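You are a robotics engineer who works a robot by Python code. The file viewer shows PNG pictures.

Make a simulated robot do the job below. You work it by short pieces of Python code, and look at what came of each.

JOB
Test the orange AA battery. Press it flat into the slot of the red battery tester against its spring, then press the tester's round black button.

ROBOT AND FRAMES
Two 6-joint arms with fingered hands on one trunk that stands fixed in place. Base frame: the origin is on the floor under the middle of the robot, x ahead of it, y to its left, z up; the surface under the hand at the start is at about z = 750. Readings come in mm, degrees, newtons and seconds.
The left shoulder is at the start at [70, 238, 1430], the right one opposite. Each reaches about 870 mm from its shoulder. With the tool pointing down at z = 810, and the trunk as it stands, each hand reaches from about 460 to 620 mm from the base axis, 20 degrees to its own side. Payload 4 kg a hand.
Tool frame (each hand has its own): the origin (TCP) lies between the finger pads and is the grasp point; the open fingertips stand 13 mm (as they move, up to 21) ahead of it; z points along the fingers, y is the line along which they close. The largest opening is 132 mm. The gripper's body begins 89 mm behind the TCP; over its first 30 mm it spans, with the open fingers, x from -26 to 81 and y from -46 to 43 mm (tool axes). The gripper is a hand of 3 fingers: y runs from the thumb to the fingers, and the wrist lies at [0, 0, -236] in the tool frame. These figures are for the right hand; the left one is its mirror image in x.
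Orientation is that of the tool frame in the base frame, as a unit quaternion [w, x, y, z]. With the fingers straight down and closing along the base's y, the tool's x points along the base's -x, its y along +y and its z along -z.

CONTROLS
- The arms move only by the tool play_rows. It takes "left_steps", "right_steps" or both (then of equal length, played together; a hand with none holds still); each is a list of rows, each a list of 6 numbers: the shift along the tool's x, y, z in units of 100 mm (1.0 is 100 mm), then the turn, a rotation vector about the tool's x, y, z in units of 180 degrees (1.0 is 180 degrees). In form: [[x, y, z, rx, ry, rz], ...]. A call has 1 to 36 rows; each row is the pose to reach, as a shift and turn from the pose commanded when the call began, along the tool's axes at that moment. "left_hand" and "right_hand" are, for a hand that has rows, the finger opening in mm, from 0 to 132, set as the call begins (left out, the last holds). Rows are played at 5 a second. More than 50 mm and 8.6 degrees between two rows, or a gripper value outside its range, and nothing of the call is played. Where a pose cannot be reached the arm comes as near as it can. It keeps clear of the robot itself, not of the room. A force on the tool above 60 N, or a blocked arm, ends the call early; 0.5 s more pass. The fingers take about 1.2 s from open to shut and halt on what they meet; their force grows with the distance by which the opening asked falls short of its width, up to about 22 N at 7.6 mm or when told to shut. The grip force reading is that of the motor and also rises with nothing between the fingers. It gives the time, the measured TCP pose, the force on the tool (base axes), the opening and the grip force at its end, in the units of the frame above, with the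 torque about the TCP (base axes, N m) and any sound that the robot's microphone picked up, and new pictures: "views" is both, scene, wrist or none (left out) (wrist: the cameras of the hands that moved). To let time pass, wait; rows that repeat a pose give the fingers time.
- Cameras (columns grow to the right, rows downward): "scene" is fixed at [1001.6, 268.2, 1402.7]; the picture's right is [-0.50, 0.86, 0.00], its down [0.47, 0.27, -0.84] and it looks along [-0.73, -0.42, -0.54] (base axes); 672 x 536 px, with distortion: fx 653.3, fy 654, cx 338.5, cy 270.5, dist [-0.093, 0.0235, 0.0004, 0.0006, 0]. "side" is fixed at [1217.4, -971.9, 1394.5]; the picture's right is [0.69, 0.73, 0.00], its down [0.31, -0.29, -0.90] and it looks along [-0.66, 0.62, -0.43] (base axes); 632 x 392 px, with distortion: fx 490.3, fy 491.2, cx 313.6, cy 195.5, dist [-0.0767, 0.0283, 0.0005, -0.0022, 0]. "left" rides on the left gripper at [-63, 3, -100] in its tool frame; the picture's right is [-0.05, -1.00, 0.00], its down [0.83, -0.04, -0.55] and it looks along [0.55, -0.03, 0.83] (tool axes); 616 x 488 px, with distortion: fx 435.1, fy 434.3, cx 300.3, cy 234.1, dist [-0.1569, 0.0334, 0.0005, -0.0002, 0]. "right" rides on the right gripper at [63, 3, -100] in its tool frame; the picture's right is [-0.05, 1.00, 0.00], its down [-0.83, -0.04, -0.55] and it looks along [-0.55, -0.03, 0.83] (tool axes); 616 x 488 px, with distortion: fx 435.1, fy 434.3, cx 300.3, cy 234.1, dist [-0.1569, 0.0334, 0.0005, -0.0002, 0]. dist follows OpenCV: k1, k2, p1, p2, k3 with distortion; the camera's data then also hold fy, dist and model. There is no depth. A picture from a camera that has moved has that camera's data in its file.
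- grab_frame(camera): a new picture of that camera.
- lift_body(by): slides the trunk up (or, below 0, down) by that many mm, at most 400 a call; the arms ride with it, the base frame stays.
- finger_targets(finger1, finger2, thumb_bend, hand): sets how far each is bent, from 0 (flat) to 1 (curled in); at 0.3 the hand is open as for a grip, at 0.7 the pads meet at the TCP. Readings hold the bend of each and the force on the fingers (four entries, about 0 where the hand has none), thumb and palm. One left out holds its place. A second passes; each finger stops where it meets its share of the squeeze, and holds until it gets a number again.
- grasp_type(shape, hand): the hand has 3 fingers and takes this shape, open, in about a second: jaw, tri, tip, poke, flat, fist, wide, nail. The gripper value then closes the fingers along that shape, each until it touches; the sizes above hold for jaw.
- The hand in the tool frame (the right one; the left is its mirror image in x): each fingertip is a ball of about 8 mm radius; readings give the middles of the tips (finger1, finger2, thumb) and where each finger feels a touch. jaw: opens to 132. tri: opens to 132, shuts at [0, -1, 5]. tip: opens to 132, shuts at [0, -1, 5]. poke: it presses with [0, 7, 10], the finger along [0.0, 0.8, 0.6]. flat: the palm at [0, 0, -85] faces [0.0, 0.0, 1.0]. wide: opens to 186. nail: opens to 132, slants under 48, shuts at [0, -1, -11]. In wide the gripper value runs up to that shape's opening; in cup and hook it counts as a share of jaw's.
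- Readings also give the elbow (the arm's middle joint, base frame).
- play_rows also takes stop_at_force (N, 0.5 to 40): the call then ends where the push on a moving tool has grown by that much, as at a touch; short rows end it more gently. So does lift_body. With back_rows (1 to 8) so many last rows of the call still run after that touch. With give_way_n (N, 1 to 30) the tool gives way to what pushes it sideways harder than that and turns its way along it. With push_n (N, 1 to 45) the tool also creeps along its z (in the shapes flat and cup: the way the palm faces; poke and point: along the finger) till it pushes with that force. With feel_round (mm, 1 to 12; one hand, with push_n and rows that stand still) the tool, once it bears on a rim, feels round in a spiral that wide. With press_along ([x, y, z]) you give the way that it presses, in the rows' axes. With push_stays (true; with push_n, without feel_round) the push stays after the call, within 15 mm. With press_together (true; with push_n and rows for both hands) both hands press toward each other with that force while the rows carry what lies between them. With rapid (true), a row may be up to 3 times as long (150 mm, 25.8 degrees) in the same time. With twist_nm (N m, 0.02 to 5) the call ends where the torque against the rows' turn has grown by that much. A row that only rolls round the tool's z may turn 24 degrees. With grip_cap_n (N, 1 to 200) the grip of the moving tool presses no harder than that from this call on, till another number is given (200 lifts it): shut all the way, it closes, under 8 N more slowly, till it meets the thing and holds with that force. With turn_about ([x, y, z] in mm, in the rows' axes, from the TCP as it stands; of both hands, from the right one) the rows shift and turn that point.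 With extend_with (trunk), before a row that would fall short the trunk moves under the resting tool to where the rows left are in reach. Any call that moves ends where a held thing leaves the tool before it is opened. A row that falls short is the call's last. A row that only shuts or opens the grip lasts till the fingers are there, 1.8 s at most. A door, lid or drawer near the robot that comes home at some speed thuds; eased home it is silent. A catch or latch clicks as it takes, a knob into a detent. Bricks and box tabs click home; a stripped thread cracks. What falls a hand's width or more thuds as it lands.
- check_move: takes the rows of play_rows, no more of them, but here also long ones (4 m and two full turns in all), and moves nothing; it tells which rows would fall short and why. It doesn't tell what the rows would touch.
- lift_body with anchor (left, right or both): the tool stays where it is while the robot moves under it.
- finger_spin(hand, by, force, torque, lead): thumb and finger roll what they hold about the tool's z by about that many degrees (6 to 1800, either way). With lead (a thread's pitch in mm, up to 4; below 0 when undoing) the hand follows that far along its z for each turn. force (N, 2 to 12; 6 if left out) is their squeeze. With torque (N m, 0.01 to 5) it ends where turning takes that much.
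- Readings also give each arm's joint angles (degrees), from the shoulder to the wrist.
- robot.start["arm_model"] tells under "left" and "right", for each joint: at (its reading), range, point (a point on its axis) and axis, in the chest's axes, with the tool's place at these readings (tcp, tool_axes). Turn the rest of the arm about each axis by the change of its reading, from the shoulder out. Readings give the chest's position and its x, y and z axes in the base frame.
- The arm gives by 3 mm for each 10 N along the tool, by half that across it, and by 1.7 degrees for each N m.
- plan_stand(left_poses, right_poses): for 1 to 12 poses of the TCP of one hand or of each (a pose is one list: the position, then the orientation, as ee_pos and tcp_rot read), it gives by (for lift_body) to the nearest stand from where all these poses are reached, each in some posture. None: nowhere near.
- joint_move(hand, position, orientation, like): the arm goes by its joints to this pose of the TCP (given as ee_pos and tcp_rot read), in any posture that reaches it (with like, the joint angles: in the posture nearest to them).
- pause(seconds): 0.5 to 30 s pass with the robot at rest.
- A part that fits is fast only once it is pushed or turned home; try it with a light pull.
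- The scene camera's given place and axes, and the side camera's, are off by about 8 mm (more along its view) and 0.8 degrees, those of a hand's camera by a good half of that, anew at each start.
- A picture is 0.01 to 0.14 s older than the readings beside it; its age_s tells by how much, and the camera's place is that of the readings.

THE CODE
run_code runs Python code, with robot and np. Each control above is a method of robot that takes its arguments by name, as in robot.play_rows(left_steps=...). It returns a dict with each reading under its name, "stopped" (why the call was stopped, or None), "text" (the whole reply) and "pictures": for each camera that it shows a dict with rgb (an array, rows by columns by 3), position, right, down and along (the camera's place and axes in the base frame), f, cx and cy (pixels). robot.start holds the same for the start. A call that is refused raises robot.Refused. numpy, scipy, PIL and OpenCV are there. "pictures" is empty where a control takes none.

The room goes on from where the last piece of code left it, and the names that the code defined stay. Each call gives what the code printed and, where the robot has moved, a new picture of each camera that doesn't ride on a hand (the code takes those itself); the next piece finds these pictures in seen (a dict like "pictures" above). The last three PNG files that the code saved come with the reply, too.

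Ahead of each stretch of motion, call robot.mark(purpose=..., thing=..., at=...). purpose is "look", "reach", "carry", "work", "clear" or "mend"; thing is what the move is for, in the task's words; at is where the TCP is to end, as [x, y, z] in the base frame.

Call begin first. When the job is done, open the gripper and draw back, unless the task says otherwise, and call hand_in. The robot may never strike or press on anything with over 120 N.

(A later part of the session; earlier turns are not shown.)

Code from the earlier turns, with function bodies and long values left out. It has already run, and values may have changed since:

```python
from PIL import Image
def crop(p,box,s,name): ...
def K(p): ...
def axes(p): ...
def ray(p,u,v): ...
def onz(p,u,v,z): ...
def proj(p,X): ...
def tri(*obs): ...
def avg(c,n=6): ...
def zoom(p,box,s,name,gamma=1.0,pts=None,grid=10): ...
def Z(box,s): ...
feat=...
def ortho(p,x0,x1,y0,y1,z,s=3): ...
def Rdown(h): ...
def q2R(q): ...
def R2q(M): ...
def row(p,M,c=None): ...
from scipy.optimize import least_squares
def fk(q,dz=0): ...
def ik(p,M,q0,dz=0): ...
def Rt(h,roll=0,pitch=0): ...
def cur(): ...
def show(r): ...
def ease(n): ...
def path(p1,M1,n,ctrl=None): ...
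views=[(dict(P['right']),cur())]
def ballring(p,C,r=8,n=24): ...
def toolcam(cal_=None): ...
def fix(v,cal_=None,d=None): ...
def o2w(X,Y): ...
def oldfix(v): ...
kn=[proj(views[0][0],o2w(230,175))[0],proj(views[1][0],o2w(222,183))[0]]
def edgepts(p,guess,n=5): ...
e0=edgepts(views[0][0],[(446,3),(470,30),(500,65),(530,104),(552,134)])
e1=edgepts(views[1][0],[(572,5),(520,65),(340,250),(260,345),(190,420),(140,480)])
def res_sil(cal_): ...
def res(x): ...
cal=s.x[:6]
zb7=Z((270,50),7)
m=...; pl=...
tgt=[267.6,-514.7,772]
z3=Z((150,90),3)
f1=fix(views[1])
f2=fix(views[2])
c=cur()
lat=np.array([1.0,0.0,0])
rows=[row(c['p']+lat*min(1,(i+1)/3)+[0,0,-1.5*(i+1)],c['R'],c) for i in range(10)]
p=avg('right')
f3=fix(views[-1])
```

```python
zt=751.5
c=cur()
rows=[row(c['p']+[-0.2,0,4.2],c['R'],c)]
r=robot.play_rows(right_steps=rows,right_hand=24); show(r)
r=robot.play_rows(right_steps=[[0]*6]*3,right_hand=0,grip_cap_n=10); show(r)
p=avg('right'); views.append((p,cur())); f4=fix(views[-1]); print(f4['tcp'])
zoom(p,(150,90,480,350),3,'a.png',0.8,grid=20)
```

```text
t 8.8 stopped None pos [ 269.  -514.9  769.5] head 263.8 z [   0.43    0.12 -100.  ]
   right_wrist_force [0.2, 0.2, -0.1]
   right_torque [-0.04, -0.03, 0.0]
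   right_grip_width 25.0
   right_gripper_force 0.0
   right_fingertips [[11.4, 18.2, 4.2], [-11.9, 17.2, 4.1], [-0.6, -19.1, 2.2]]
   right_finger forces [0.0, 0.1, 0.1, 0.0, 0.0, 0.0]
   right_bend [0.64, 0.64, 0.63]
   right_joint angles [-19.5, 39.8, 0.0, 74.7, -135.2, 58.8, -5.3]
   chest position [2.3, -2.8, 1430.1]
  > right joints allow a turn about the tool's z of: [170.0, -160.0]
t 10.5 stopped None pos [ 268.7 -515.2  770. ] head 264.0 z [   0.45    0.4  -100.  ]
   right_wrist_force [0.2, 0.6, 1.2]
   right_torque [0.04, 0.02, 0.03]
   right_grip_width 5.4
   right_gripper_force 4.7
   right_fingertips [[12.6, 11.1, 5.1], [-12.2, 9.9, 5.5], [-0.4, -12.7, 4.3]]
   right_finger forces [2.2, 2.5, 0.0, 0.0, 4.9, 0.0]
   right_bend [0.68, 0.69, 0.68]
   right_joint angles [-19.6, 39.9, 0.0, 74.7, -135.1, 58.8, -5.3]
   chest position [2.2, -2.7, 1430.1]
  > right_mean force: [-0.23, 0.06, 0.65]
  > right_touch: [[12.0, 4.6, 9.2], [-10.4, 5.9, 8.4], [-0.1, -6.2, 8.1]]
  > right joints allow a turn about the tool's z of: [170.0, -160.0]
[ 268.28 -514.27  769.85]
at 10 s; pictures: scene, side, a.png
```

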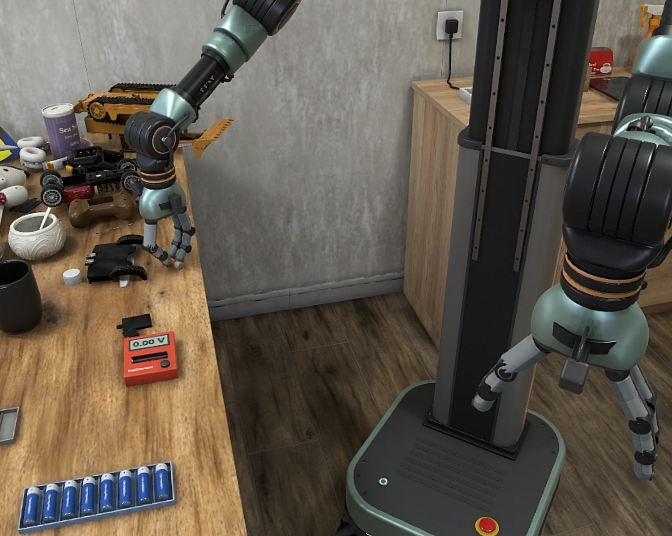

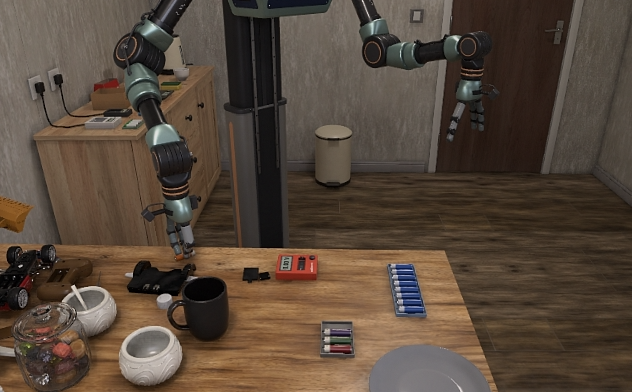

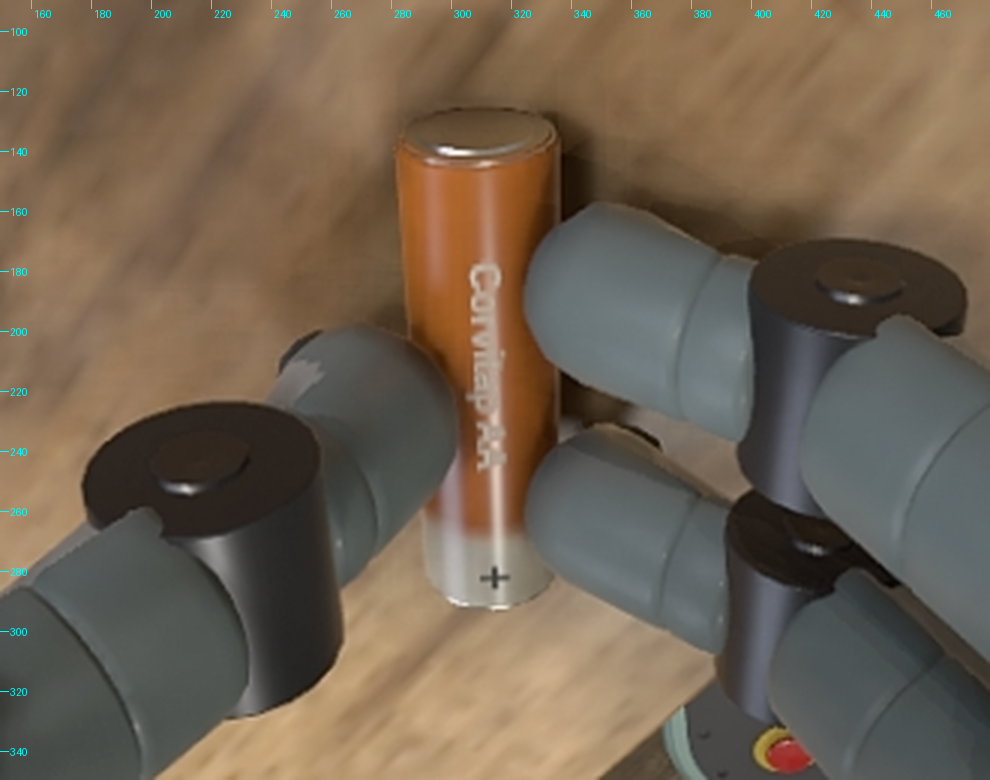

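```python
c=cur()
robot.mark(purpose='carry',thing='orange AA battery',at=[505,-339,782])
rows=[row(c['p']+[0,0,z],c['R'],c) for z in [2,5,8,10]]
r=robot.play_rows(right_steps=rows); show(r)
p=avg('right'); views.append((p,cur())); f5=fix(views[-1]); print(f5['tcp'])
zoom(p,(150,90,480,350),3,'a.png',0.8,grid=20)
```

```text
t 11.8 stopped stopped in row 4 (right hand): the held thing left the tool; the commanded pose is now the measured one pos [ 268.7 -514.6  778.1] head 263.8 z [   0.16    0.42 -100.  ]
   right_wrist_force [-0.3, 0.4, 0.9]
   right_torque [0.01, 0.03, 0.0]
   right_grip_width 0.1
   right_gripper_force 9.6
   right_fingertips [[11.1, 5.1, 5.6], [-11.4, 5.0, 5.4], [0.4, -5.7, 4.2]]
   right_finger forces [0.7, 0.1, 0.0, 0.1, 0.0, 0.1]
   right_bend [0.71, 0.71, 0.7]
   right_joint angles [-20.8, 41.0, 0.0, 76.8, -134.5, 59.3, -3.9]
   chest position [2.1, -2.6, 1430.1]
  > right_touch: [[11.9, 2.0, 10.8], -, -]
  > right joints allow a turn about the tool's z of: [170.0, -160.0]
  > stopped in row 4 (right hand): the held thing left the tool; the commanded pose is now the measured one
[ 268.06 -514.36  777.4 ]
at 12 s; pictures: scene, side, a.png
```

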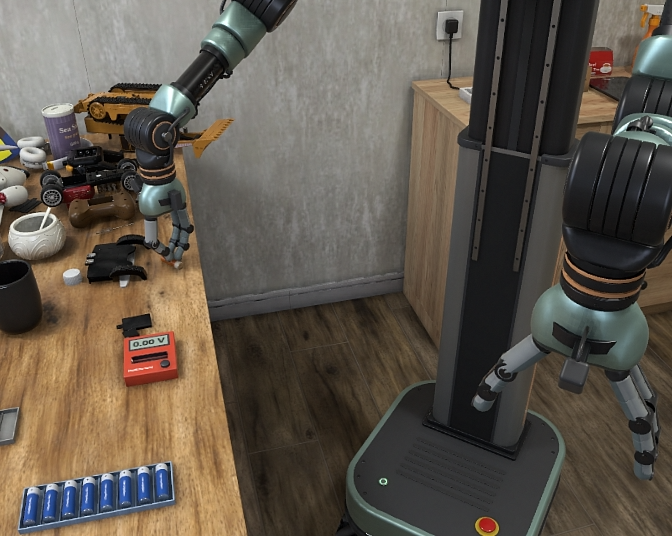

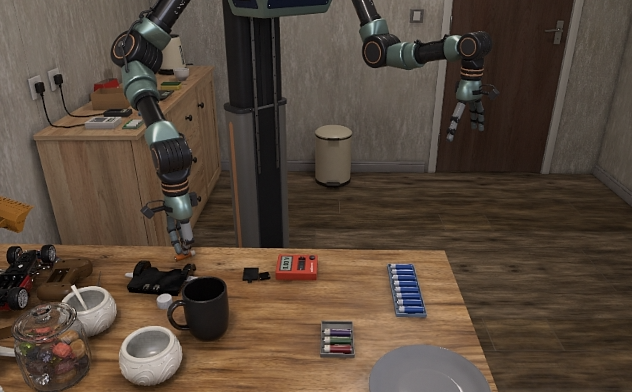

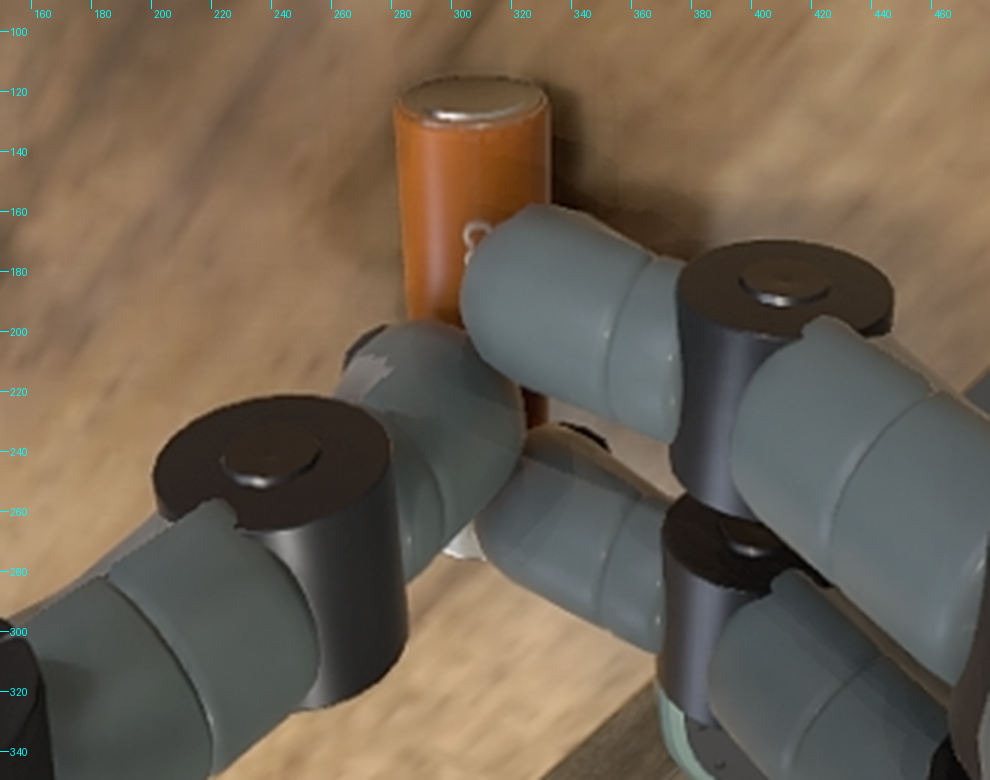

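```python
c=cur()
goal=np.array([268.6,-514.5,765.4])
robot.mark(purpose='mend',thing='orange AA battery',at=list(goal))
rows=[row(c['p']+(goal-c['p'])*t,c['R'],c) for t in [0,0.15,0.5,0.8,1.0]]
r=robot.play_rows(right_steps=rows,right_hand=30); show(r)
p=avg('right'); views.append((p,cur())); print(fix(views[-1])['tcp'])
zoom(p,(150,90,480,350),3,'a.png',0.8,grid=20)
```

```text
t 14.0 stopped None pos [ 266.7 -514.8  765. ] head 263.8 z [   0.3     0.27 -100.  ]
   right_wrist_force [-0.8, -1.1, 2.6]
   right_torque [-0.02, 0.04, 0.04]
   right_grip_width 29.3
   right_gripper_force 0.1
   right_fingertips [[12.4, 23.5, 5.5], [-12.5, 22.8, 5.4], [-0.2, -24.3, 3.8]]
   right_finger forces [0.5, 1.2, 0.0, 0.1, 0.0, 0.0]
   right_bend [0.61, 0.61, 0.61]
   right_joint angles [-19.1, 39.2, 0.0, 73.6, -135.4, 58.4, -6.0]
   chest position [2.1, -2.7, 1430.1]
  > right_touch: [[12.7, 22.2, 14.7], [-9.8, 22.2, 14.5], -]
  > right joints allow a turn about the tool's z of: [170.0, -160.0]
[ 266.55 -514.49  764.39]
at 14 s; pictures: scene, side, a.png
```

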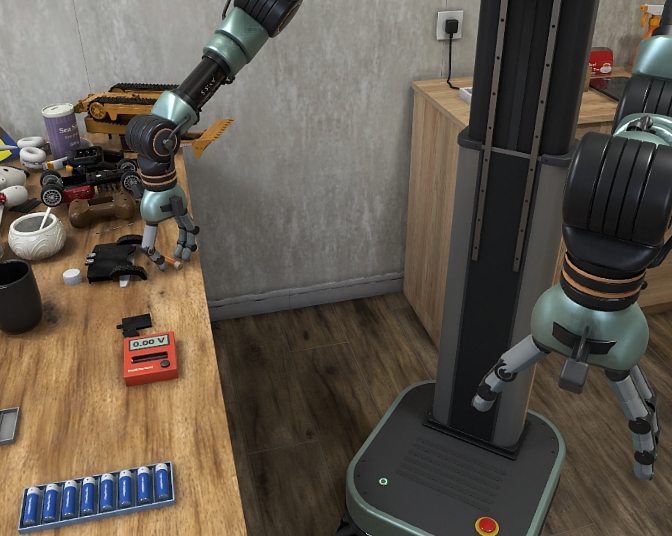

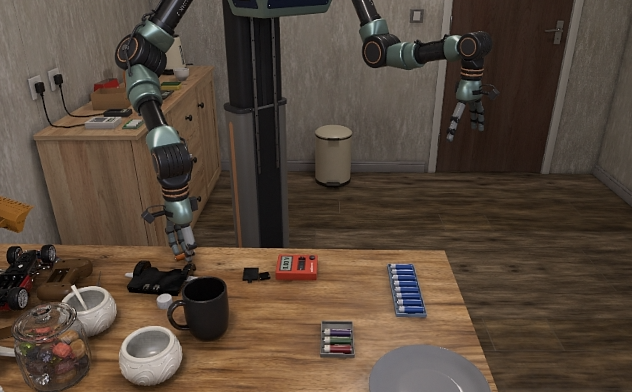

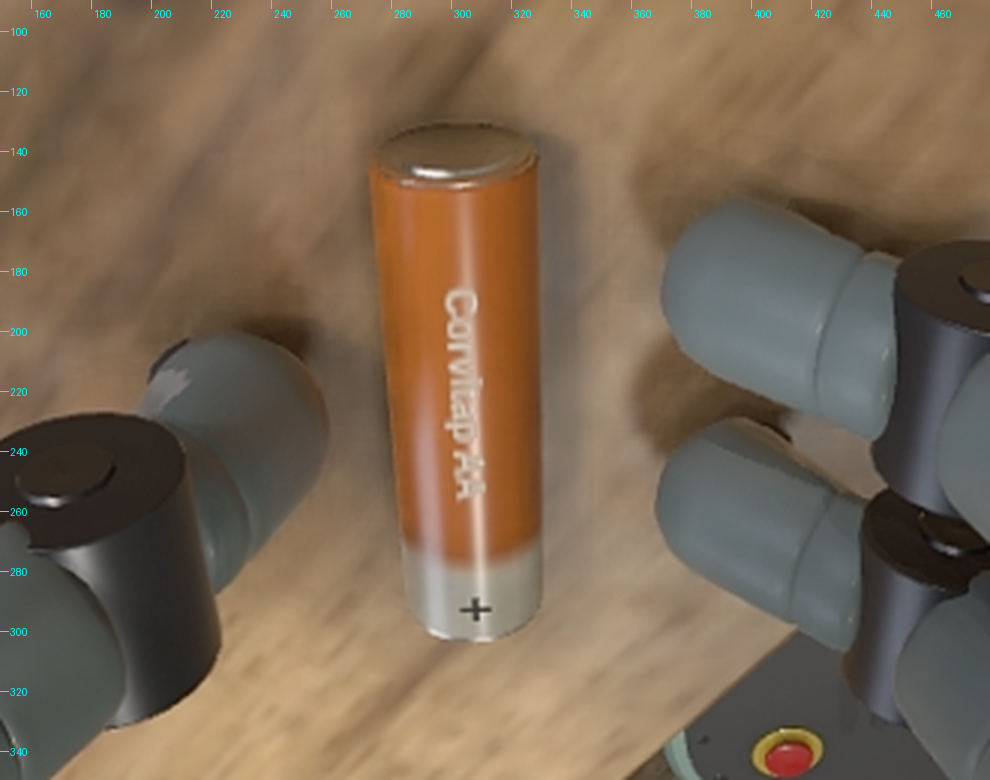

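```python
zt=750.1
c=cur()
rows=[row(c['p']+[1.8,0,0.6],c['R'],c)]*3
r=robot.play_rows(right_steps=rows,right_hand=0,grip_cap_n=7.5); show(r)
p=avg('right'); views.append((p,cur())); print(fix(views[-1])['tcp'])
zoom(p,(150,90,480,350),3,'a.png',0.8,grid=20)
```

```text
t 15.1 stopped None pos [ 270.2 -514.9  766.6] head 263.8 z [   0.16    0.42 -100.  ]
   right_wrist_force [-0.6, 0.1, 0.0]
   right_torque [0.03, -0.01, -0.02]
   right_grip_width 8.3
   right_gripper_force 6.5
   right_fingertips [[12.0, 11.7, 6.8], [-11.9, 13.5, 5.7], [-0.5, -15.7, 4.6]]
   right_finger forces [1.4, 0.6, 0.1, 0.0, 1.5, 0.0]
   right_bend [0.67, 0.67, 0.66]
   right_joint angles [-18.8, 39.2, 0.0, 73.7, -135.6, 58.7, -5.9]
   chest position [2.1, -2.6, 1430.1]
  > right_mean force: [0.19, 0.22, 0.57]
  > right_touch: [[12.3, 5.8, 7.3], [-10.5, 6.3, 6.7], [0.6, -9.3, 7.5]]
  > right joints allow a turn about the tool's z of: [170.0, -160.0]
[ 270.09 -514.58  766.34]
at 15 s; pictures: scene, side, a.png
```

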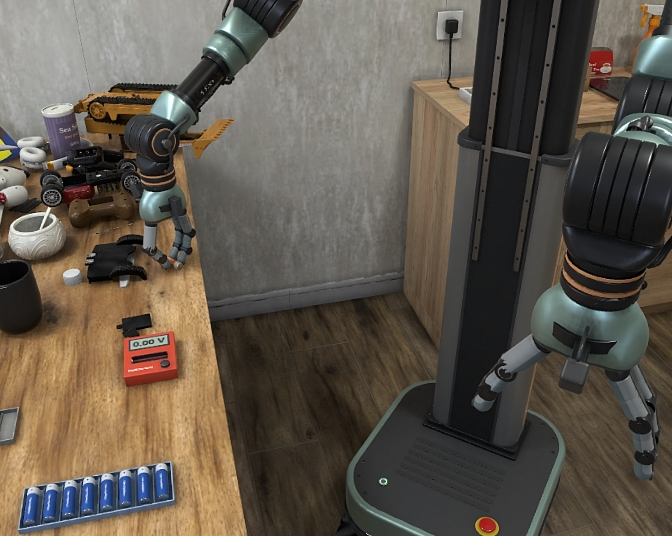

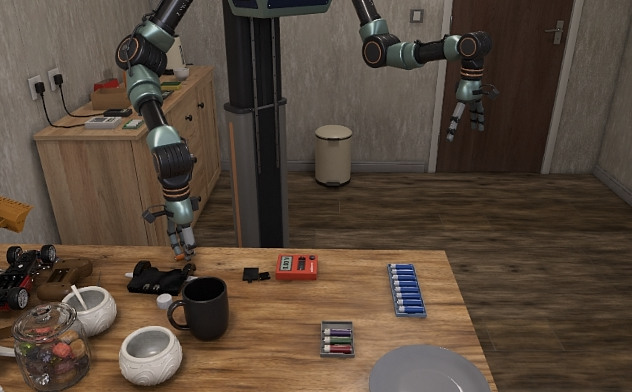

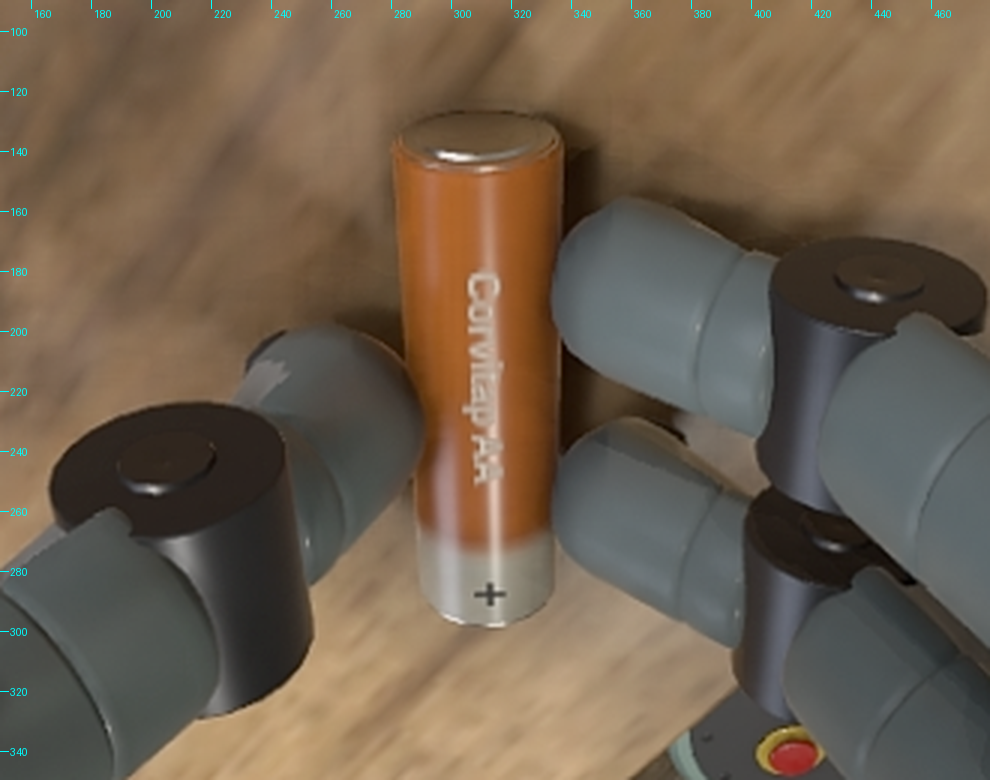

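```python
c=cur()
robot.mark(purpose='carry',thing='orange AA battery',at=[505,-339,782])
rows=[row(c['p']+[0,0,z],c['R'],c) for z in [1.5,5,10,14]]
r=robot.play_rows(right_steps=rows); show(r)
p=avg('right'); views.append((p,cur())); print(fix(views[-1])['tcp'])
zoom(p,(150,90,480,350),3,'a.png',0.8,grid=20)
```

```text
t 16.2 stopped None pos [ 270.3 -514.2  779.1] head 263.8 z [   0.15    0.13 -100.  ]
   right_wrist_force [0.3, -0.2, -0.5]
   right_torque [0.03, 0.01, -0.01]
   right_grip_width 10.1
   right_gripper_force 7.6
   right_fingertips [[12.6, 13.2, 4.8], [-11.9, 12.0, 4.9], [-0.6, -14.3, 4.3]]
   right_finger forces [3.0, 3.4, 0.0, 0.0, 5.6, 0.1]
   right_bend [0.67, 0.68, 0.66]
   right_joint angles [-20.8, 41.1, 0.0, 77.1, -134.6, 59.6, -3.6]
   chest position [2.3, -2.9, 1430.1]
  > right_touch: [[12.2, 5.9, 5.8], [-11.8, 6.0, 5.8], [0.7, -7.8, 6.4]]
  > right joints allow a turn about the tool's z of: [170.0, -160.0]
[ 269.61 -513.63  778.98]
at 16 s; pictures: scene, side, a.png
```

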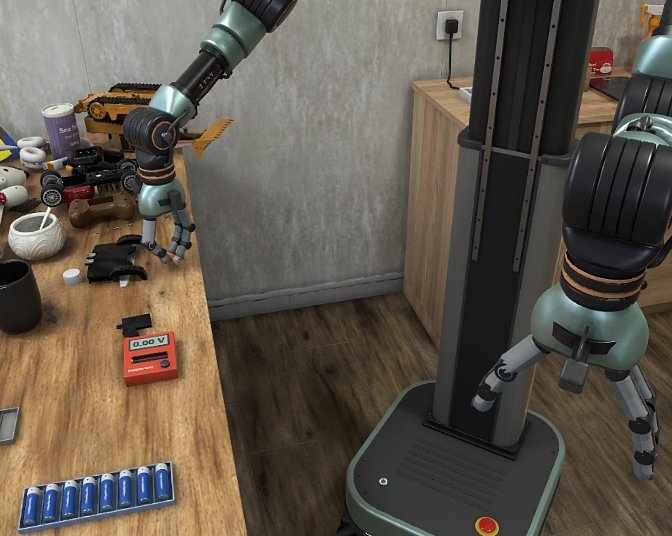

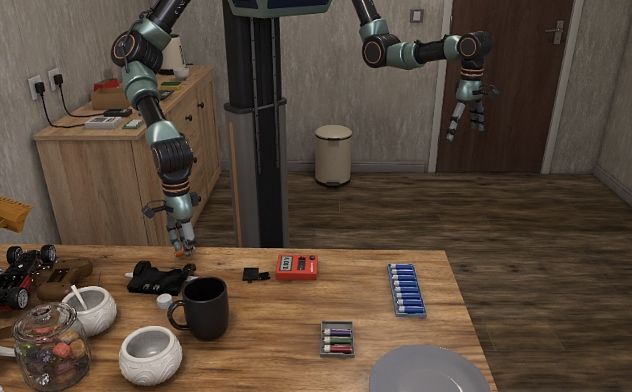

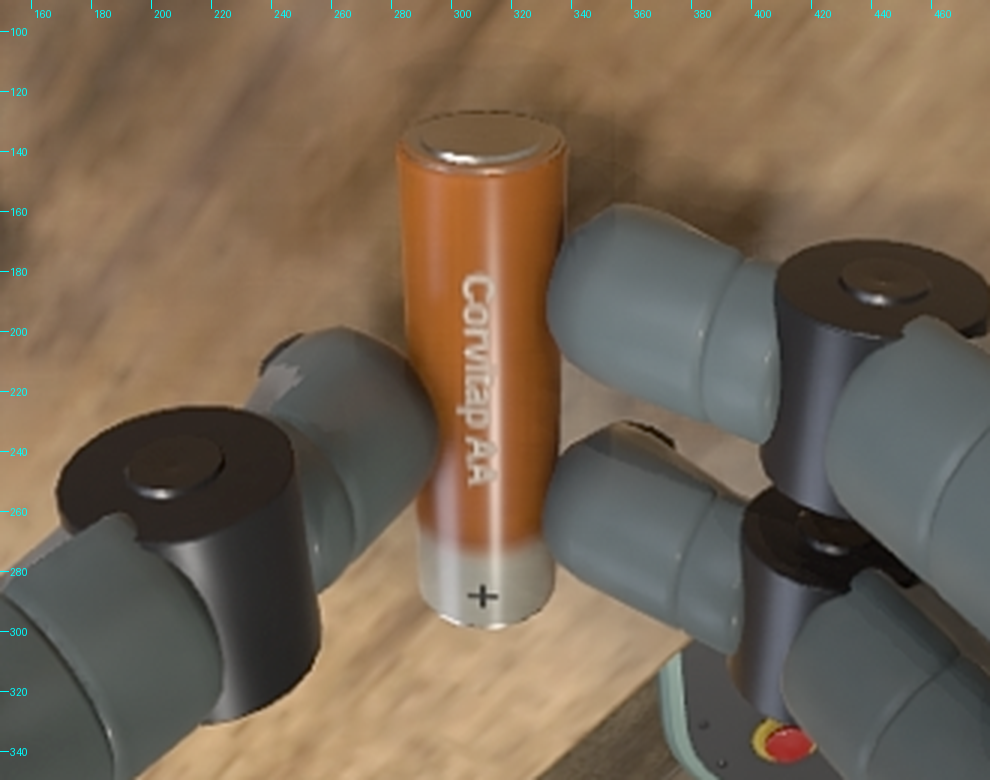

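```python
f0=fix(views[0])
for zz in [772,774]:
    W={k:onz(f0,*v[0],zz) for k,v in feat.items()}
    sc=np.mean([W[k] for k in ['slot_dm','slot_bm','slot_bp','slot_dp']],0); print(sc)
ex=(W['c_disp_minus']-W['c_disp_plus']+W['c_btn_minus']-W['c_btn_plus']); ex/=np.linalg.norm(ex); ey=np.cross([0,0,-1.],ex); print(np.degrees(np.arctan2(ex[1],ex[0]))%360,ex,ey)
for k in W: print(k,(W[k]-sc)@ex,(W[k]-sc)@ey)
hov=sc+20*ey-14*ex; hov[2]=835
rows=path(hov,Rt(315,6.2),18,ctrl=[(272,-508,835),(420,-410,845)])
chk=robot.check_move(right_steps=rows)['text']; print(chk)
if 'fall short' not in chk:
    robot.mark(purpose='carry',thing='orange AA battery',at=[float(sc[0]),float(sc[1]),788])
    show(robot.play_rows(right_steps=rows))
    p=avg('right',8); views.append((p,cur())); print(len(views)-1,fix(views[-1])['tcp'])
    zoom(p,(0,0,616,488),2,'a.png',0.8,grid=20)
```

```text
[ 500.26 -346.23  772.  ]
[ 499.04 -346.97  774.  ]
315.45837693326416 [ 0.71 -0.7   0.  ] [-0.7  -0.71 -0.  ]
c_disp_plus -37.580967260004996 54.31688062010844
c_disp_minus 36.98658937056761 54.68232391272548
c_btn_minus 37.165665956862135 -34.93822743003996
c_btn_plus -36.92895947038269 -34.57278413742288
btn -21.41482765391524 -27.12926335628833
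disp_pp -30.737654194489416 47.86106012354981
disp_pm 30.33818786731425 48.059531850212096
disp_bm 30.453222783709744 20.601885586393912
disp_bp -30.749896130417916 20.331697299932873
slot_dm 25.91859686167518 8.166986057107904
slot_bm 25.89844194226021 -8.10168349436233
slot_bp -25.746506769699447 -7.960330269208248
slot_dp -26.07053203423606 7.895027706462631
every row is in reach
right fingertips at the last pose, as now bent (base frame): [[474.0, -369.0, 829.0], [458.0, -352.0, 829.0], [484.0, -342.0, 833.0]]
t 20.2 stopped None pos [ 475.7 -352.   835.6] head 315.0 z [  7.43   7.51 -99.44]
   right_wrist_force [0.6, 0.7, -0.5]
   right_torque [-0.02, 0.03, 0.0]
   right_grip_width 10.1
   right_gripper_force 7.1
   right_fingertips [[12.6, 13.2, 4.8], [-11.9, 12.0, 4.9], [-0.6, -14.3, 4.3]]
   right_finger forces [2.7, 3.2, 0.0, 0.1, 5.6, 0.1]
   right_bend [0.67, 0.68, 0.66]
   right_joint angles [8.6, 17.7, 0.0, 74.7, -157.7, 80.0, -50.3]
   chest position [3.7, -0.9, 1428.5]
  > right_touch: [[11.8, 5.9, 5.8], [-10.6, 6.3, 6.6], [-0.4, -8.0, 6.2]]
  > right joints allow a turn about the tool's z of: [220.0, -120.0]
9 [ 474.82 -352.11  834.92]
at 20 s; pictures: scene, side, a.png
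```

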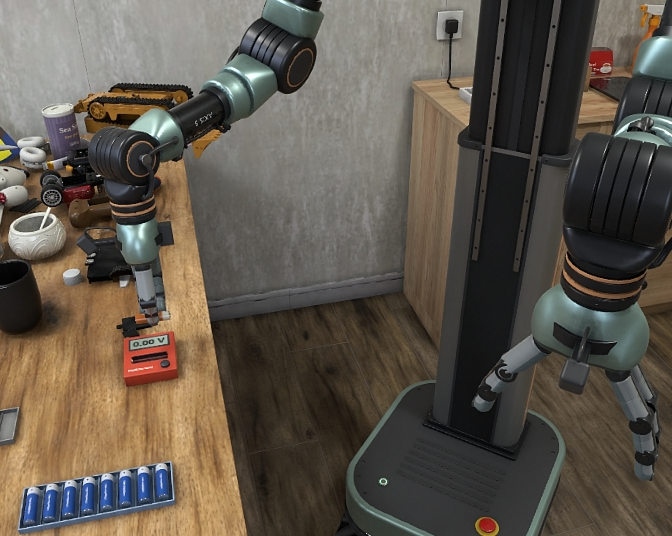

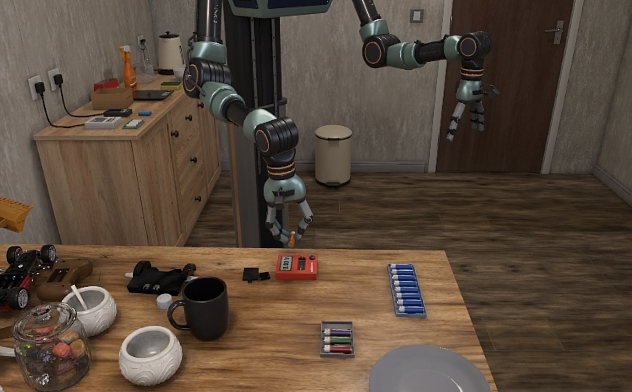

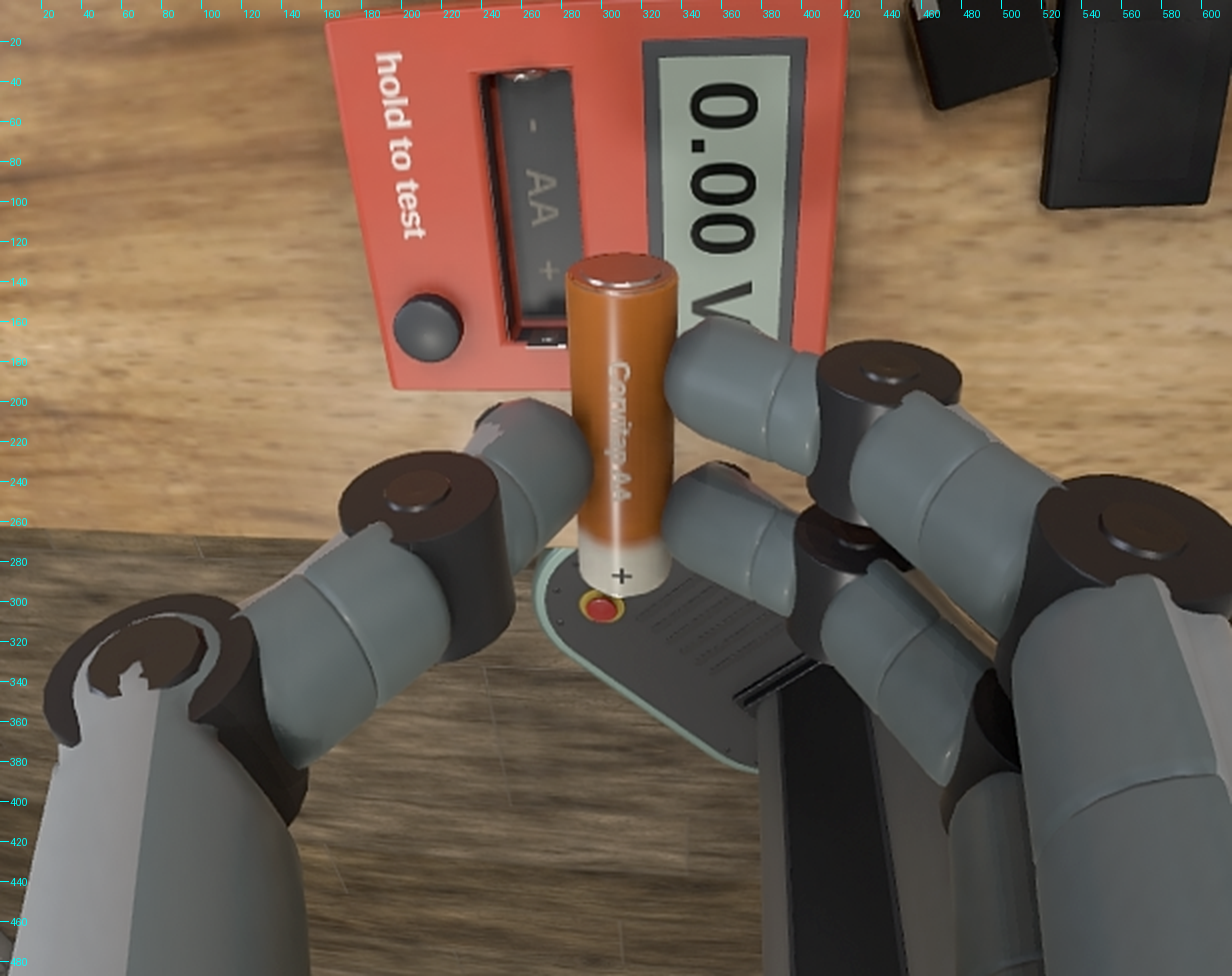

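```python
p=views[9][0]
zoom(p,(225,20,300,65),14,'a.png',0.6)
zoom(p,(235,140,305,195),14,'b.png',0.6)
zoom(p,(150,0,440,210),4,'c.png',0.8,grid=20)
```

```text
at 20 s; pictures: a.png, b.png, c.png
```

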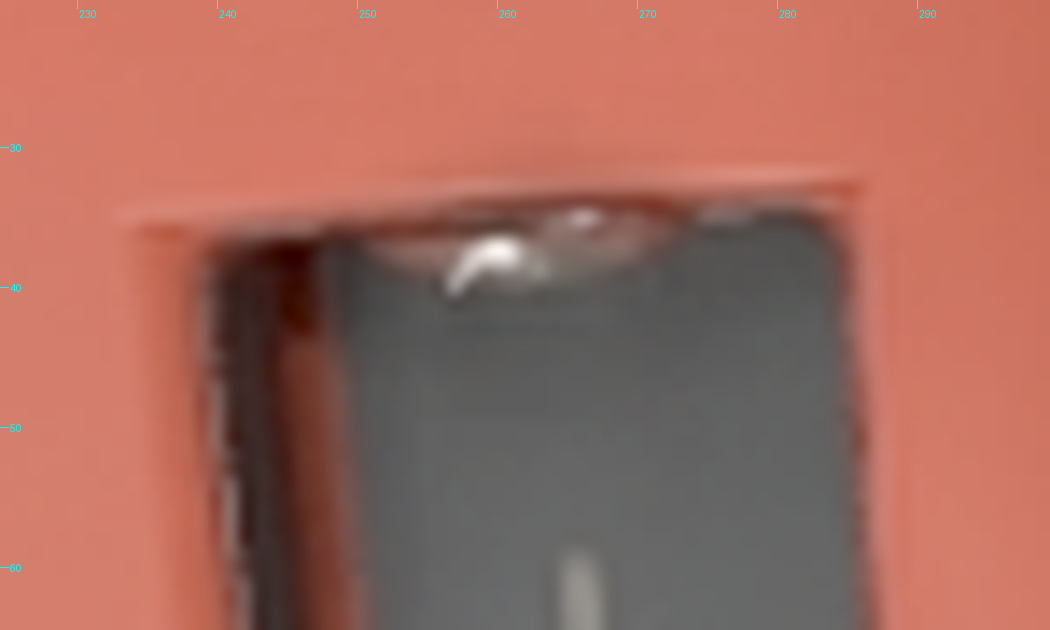

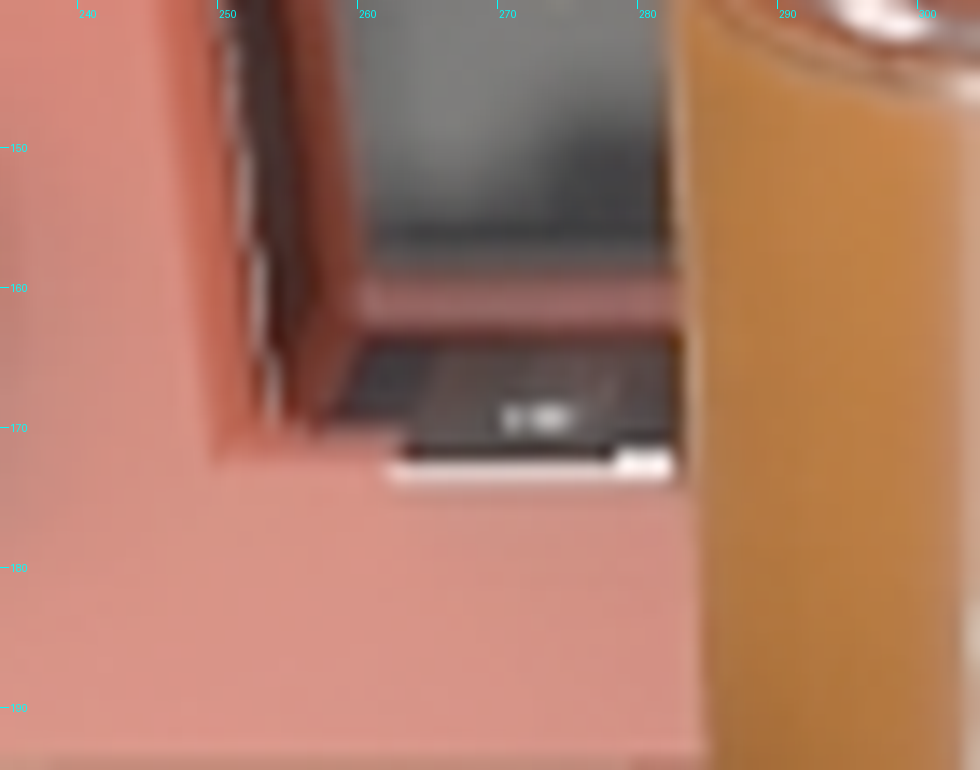

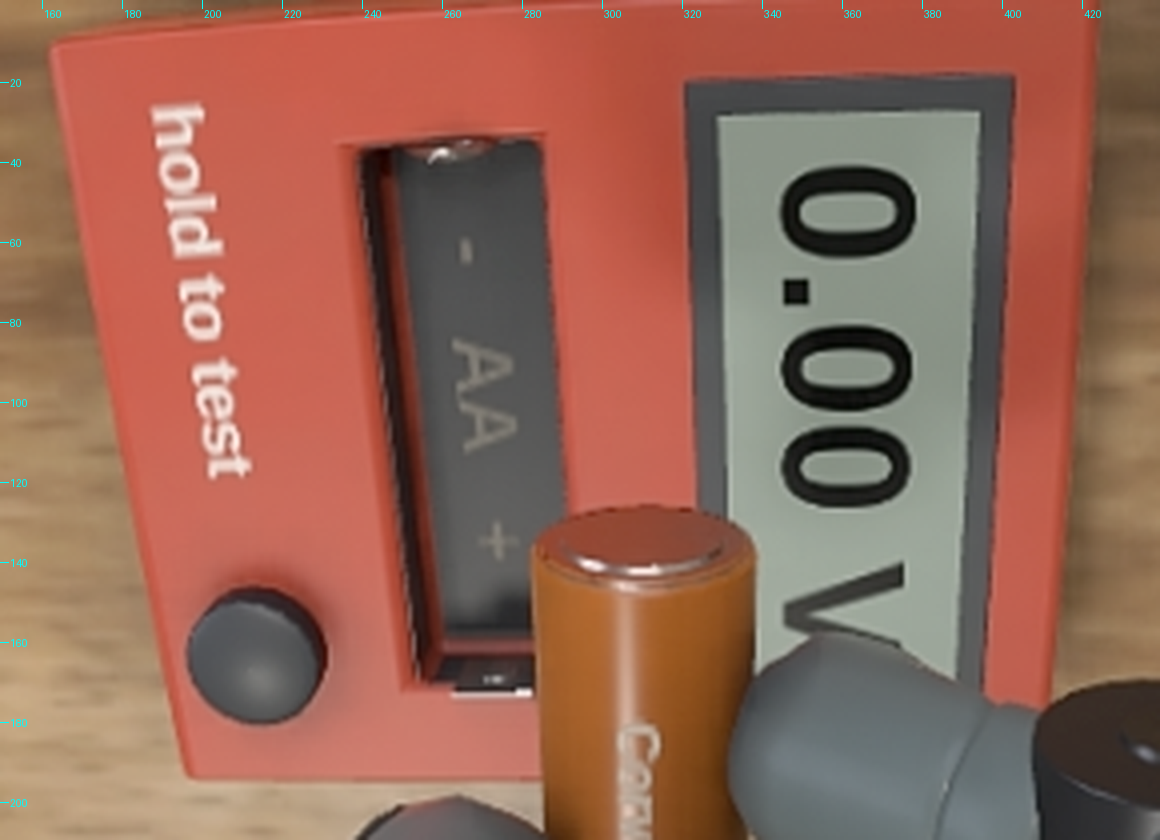

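```python
zc=Z((150,0),4); za=Z((225,20),14); zb=Z((235,140),14); zr=Z((360,115),7)
# tester features: view 0, view 9
com={
'disp_pm':(feat['disp_pm'][0],zc(1015,74)),
'disp_bm':(feat['disp_bm'][0],zc(685,81)),
'c_btn_minus':(feat['c_btn_minus'][0],zc(50,42)),
'c_btn_plus':(feat['c_btn_plus'][0],zc(187,780)),
'in_pm':(zr(179,604),zc(980,111)),
'in_bm':(zr(309,723),zc(718,116)),
'dot':(zr(375,600),zc(796,292)),
'plus':(zr(707,565),zc(498,541)),
'minus':(zr(512,732),zc(466,251)),
'btn':(zr(918,697),zc(255,661)),
}
b1={'plus':(zb7(372,908),z3(487,568),z3(512,609)),'mt':(zb7(330,131),z3(468,158),z3(496,188)),'mb':(zb7(328,69),z3(467,99),z3(494,121))}
e0=[tuple(map(float,e)) for e in e0]; e1c=[tuple(map(float,e)) for i,e in enumerate(e1) if i!=2]
vi=[0,1,2,3,9]
def unpack(x):
    cal_=x[:6]; D={v:x[6+6*i:12+6*i] for i,v in enumerate(vi)}; return cal_,D,{v:fix(views[v],cal_,D[v]) for v in vi}
def res(x):
    cal_,D,F=unpack(x); r=res_sil(cal_)
    r+=list((onz(F[0],*kn[0],zt)-onz(F[1],*kn[1],zt))[:2]/1.0)
    E=np.array([onz(F[0],*u,zt) for u in e0]+[onz(F[1],*u,zt) for u in e1c])[:,:2]
    n=np.array([np.cos(x[36]),np.sin(x[36])]); r+=list((E@n-x[37])/1.0)
    top=x[38]
    for k,(a,b) in com.items():
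        if k.startswith(('disp','c_','in','dot')):
            z=top+(0 if k.startswith('c_') else 0.3)
            r+=list((onz(F[0],*a,z)-onz(F[9],*b,z))[:2]/0.6)
    for k,z in [('plus',zt+14.3),('mt',zt+14.1),('mb',zt+0.3)]:
        X=np.array([onz(F[v],*u,z) for v,u in zip([1,2,3],b1[k])]); r+=list((X-X.mean(0))[:,:2].ravel()/0.3)
    r+=list(cal_[:3]/3)+list(cal_[3:]/0.4)
    for v in vi: r+=list(D[v][:3]/0.5)+list(D[v][3:]/0.1)
    return np.array(r)
x0=np.r_[cal,np.zeros(30),-0.78,502.7,773]
s=least_squares(res,x0); cal2,D,F=unpack(s.x); top=s.x[38]; print(cal2,top,np.sqrt(np.mean(s.fun**2)))
cov=np.linalg.inv(s.jac.T@s.jac); print('sd',np.sqrt(np.diag(cov))[[0,1,2,3,4,5,38]])
for k,(a,b) in com.items(): print(k,tri((F[0],*a),(F[9],*b)))
f9=F[9]
pts={'out_bm':za(118,210),'out_dm':za(865,178),'out_bp':zb(212,465),'btn_minus':zc(50,42),'btn_plus':zc(187,780),'in_bm':za(205,240),'in_dm':za(835,205),'plateL':zb(388,470),'plateR':zb(672,468),'disp_pm':zc(1015,74),'disp_bm':zc(685,81),'disp_pp':zc(984,700)}
Wp={k:onz(f9,*v,top) for k,v in pts.items()}
for k in Wp: print(k,Wp[k],(Wp[k]-sc)@ex,(Wp[k]-sc)@ey)
```

```text
[ 1.43 -2.8   4.68  0.27  0.05  0.14] 772.1036924809292 0.42967073845880926
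sd [0.51 0.49 0.4  0.15 0.16 0.17 1.26]
disp_pm (array([ 488.86, -402.92,  771.87]), [0.1, 0.1])
disp_bm (array([ 508.4 , -383.37,  771.92]), [0.1, 0.1])
c_btn_minus (array([ 552.7 , -348.53,  771.79]), [0.2, 0.2])
c_btn_plus (array([ 499.75, -295.72,  771.54]), [0.1, 0.1])
in_pm (array([ 488.86, -398.95,  772.6 ]), [0.0, 0.0])
in_bm (array([ 504.47, -383.54,  773.3 ]), [0.1, 0.1])
dot (array([ 489.13, -377.32,  773.02]), [0.0, 0.0])
plus (array([ 491.68, -336.8 ,  763.49]), [0.1, 0.1])
minus (array([ 512.82, -357.17,  763.81]), [0.0, 0.0])
btn (array([ 502.89, -314.46,  775.48]), [0.3, 0.3])
out_bm [ 527.84 -359.08  772.1 ] 29.021526245441137 -11.562760276905314
out_dm [ 514.31 -372.37  772.1 ] 28.69960949046574 7.393700149805754
out_bp [ 489.44 -320.76  772.1 ] -25.2289438428762 -11.94257006658585
btn_minus [ 552.61 -348.85  772.1 ] 39.49992817907052 -36.23682407154622
btn_plus [ 499.81 -295.96  772.1 ] -35.23487149136863 -36.89802954331036
in_bm [ 525.7 -360.   772.1] 28.14106681209826 -9.417246942796245
in_dm [ 514.43 -371.37  772.1 ] 28.08582098269249 6.5975035609792805
plateL [ 485.61 -324.33  772.1 ] -25.456223968423913 -6.7113742090540836
plateR [ 479.71 -330.28  772.1 ] -25.48092521425218 1.6670423429579078
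disp_pm [ 488.93 -403.07  772.1 ] 32.146367742988424 47.0754128514366
disp_bm [ 508.42 -383.5   772.1 ] 32.30943414333701 19.458858361613217
disp_pp [ 447.45 -361.89  772.1 ] -26.30726960372199 46.824142590089906
at 20 s; pictures: none, as the robot has not moved
```

```python
cal=cal2
zoom(views[9][0],(270,115,350,160),12,'a.png',0.7)
zoom(views[9][0],(270,260,350,305),12,'b.png',0.7)
p=views[3][0]
im1=Image.fromarray(p['rgb']).crop((275,120,355,165)).resize((960,540),Image.LANCZOS)
im2=Image.fromarray(p['rgb']).crop((275,265,355,310)).resize((960,540),Image.LANCZOS)
Image.fromarray(np.vstack([np.array(im1),np.array(im2)])).save('c.png')
```

```text
at 20 s; pictures: a.png, b.png, c.png
```

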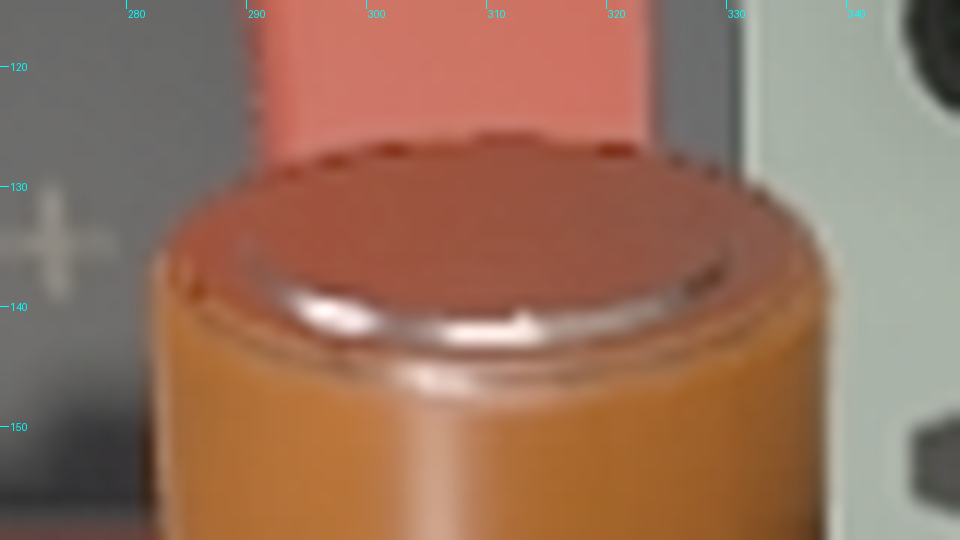

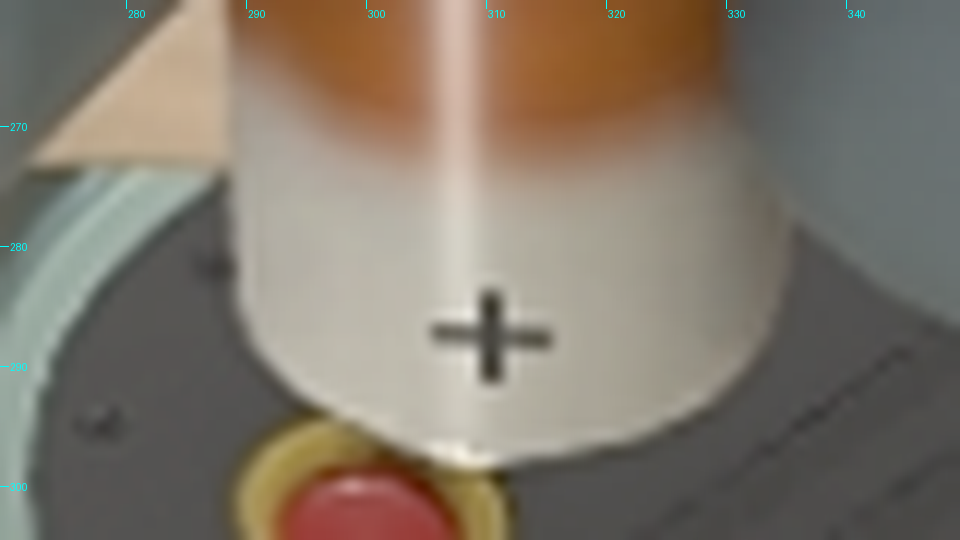

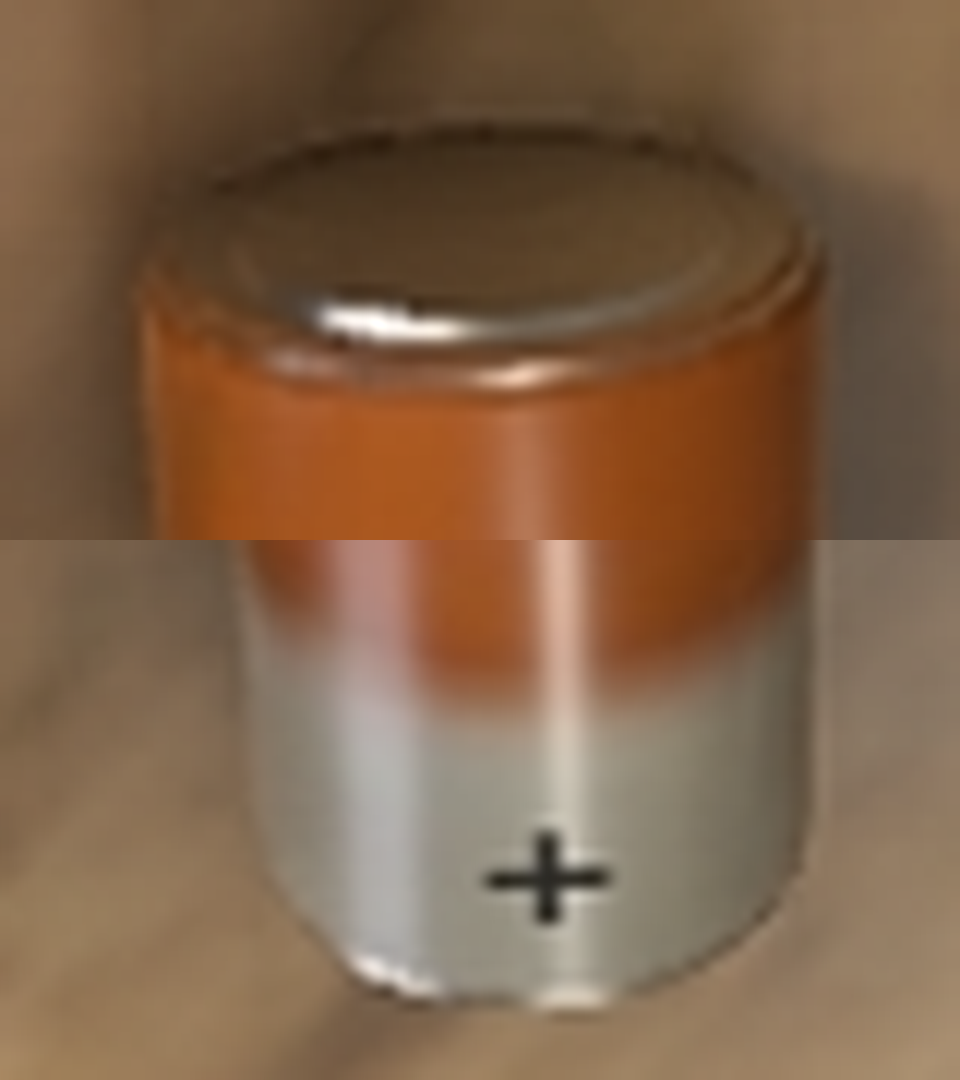

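```python
t=toolcam()
def circ_res(cam,uvs,C,ax,r):
    a=np.cross(ax,[0,0,1.]);a/=np.linalg.norm(a);b=np.cross(ax,a); th=np.linspace(0,2*np.pi,720)
    uv=proj(cam,C+r*(np.outer(np.cos(th),a)+np.outer(np.sin(th),b))); cen=proj(cam,C)[0]; out=[]
    for q in uvs:
        d=np.linalg.norm(uv-q,axis=1); i=d.argmin(); tn=uv[(i+1)%720]-uv[i-1]; tn/=np.linalg.norm(tn); n=np.array([-tn[1],tn[0]])
        if n@(uv[i]-cen)<0:n=-n
        out.append((np.array(q)-uv[i])@n)
    return out
A=Z((275,120),12); B=Z((275,265),12)
m3=[A(*x) for x in [(138,290),(827,255),(490,400),(490,118),(250,360),(730,350)]]
p3=[B(x,y-540) for x,y in [(252,830),(300,915),(420,1000),(560,1012),(720,965),(800,880),(816,800)]]
def fitb(cam,mu,pu,x0,fixz=None,dims=None):
    def f(x):
        C=x[:3]; ax=np.array([np.cos(x[3])*np.cos(x[4]),np.sin(x[3])*np.cos(x[4]),np.sin(x[4])]); r,L=x[5],x[6]
        o=circ_res(cam,mu,C+ax*L/2,ax,r)+circ_res(cam,pu,C-ax*L/2,ax,r)
        if fixz is not None: o+=[(C[2]-r-fixz)*20,x[4]*2000]
        if dims is not None: o+=[(r-dims[0])*100,(L-dims[1])*100,x[4]*20]
        return o
    s=least_squares(f,x0,diff_step=None,x_scale=[1,1,1,.02,.02,1,1]); return s.x,np.array(s.fun)
x3,e=fitb(F[3],m3,p3,[268,-514,757.2,np.radians(263.5),0,7.1,49],fixz=zt); print(x3,np.degrees(x3[3]),e)
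A=Z((270,115),12); B=Z((270,260),12)
m9=[A(*x) for x in [(155,275),(833,285),(490,403),(500,128),(250,358),(740,362)]]
p9=[B(*x) for x in [(234,270),(270,372),(390,448),(500,468),(660,425),(765,340),(792,250)]]
xb,e=fitb(t,m9,p9,[0,-1,8.5,0,0,x3[5],x3[6]],dims=x3[5:7]); print(xb,np.degrees(xb[3:5]),e)
# spring nose and plus wall
for z in [767,768,769,770]:
    X=onz(f9,*za(520,292),z); print('nose',z,(X-sc)@ex,(X-sc)@ey)
for nm,uv,z in [('plate bottom',zb(520,335),763.5),('wall bottom',zb(370,335),763.5),('wall top',zb(340,432),771),('plate top',zb(520,462),772)]:
    X=onz(f9,*uv,z); print(nm,(X-sc)@ex,(X-sc)@ey)
```

```text
[ 267.99 -514.57  757.35    4.6     0.      7.25   48.15] 263.3991715897733 [-0.08 -0.44  0.86  0.94 -0.34  0.42  0.26 -0.81  0.35  0.19  0.12 -0.27
  0.01  0.    0.03]
[ 1.15 -0.6   8.5   0.03 -0.02  7.25 48.15] [ 1.99 -1.36] [-0.47 -0.66  0.46  0.33 -0.21  0.27 -0.29  0.03  0.37  0.59 -0.52 -0.5
  0.43 -0.03  0.   -0.47]
nose 767 25.607502017477486 -2.573120604717152
nose 768 25.76021957383604 -2.3655617800506974
nose 769 25.912937130194592 -2.1580029553842444
nose 770 26.06565468655315 -1.9504441307177913
plate bottom -25.12693705668802 -4.226090359978981
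wall bottom -25.058539742119752 -8.848596381139002
wall top -24.73981274723421 -8.27579391500869
plate top -25.292850467264586 -2.802623138381227
at 20 s; pictures: none, as the robot has not moved
```

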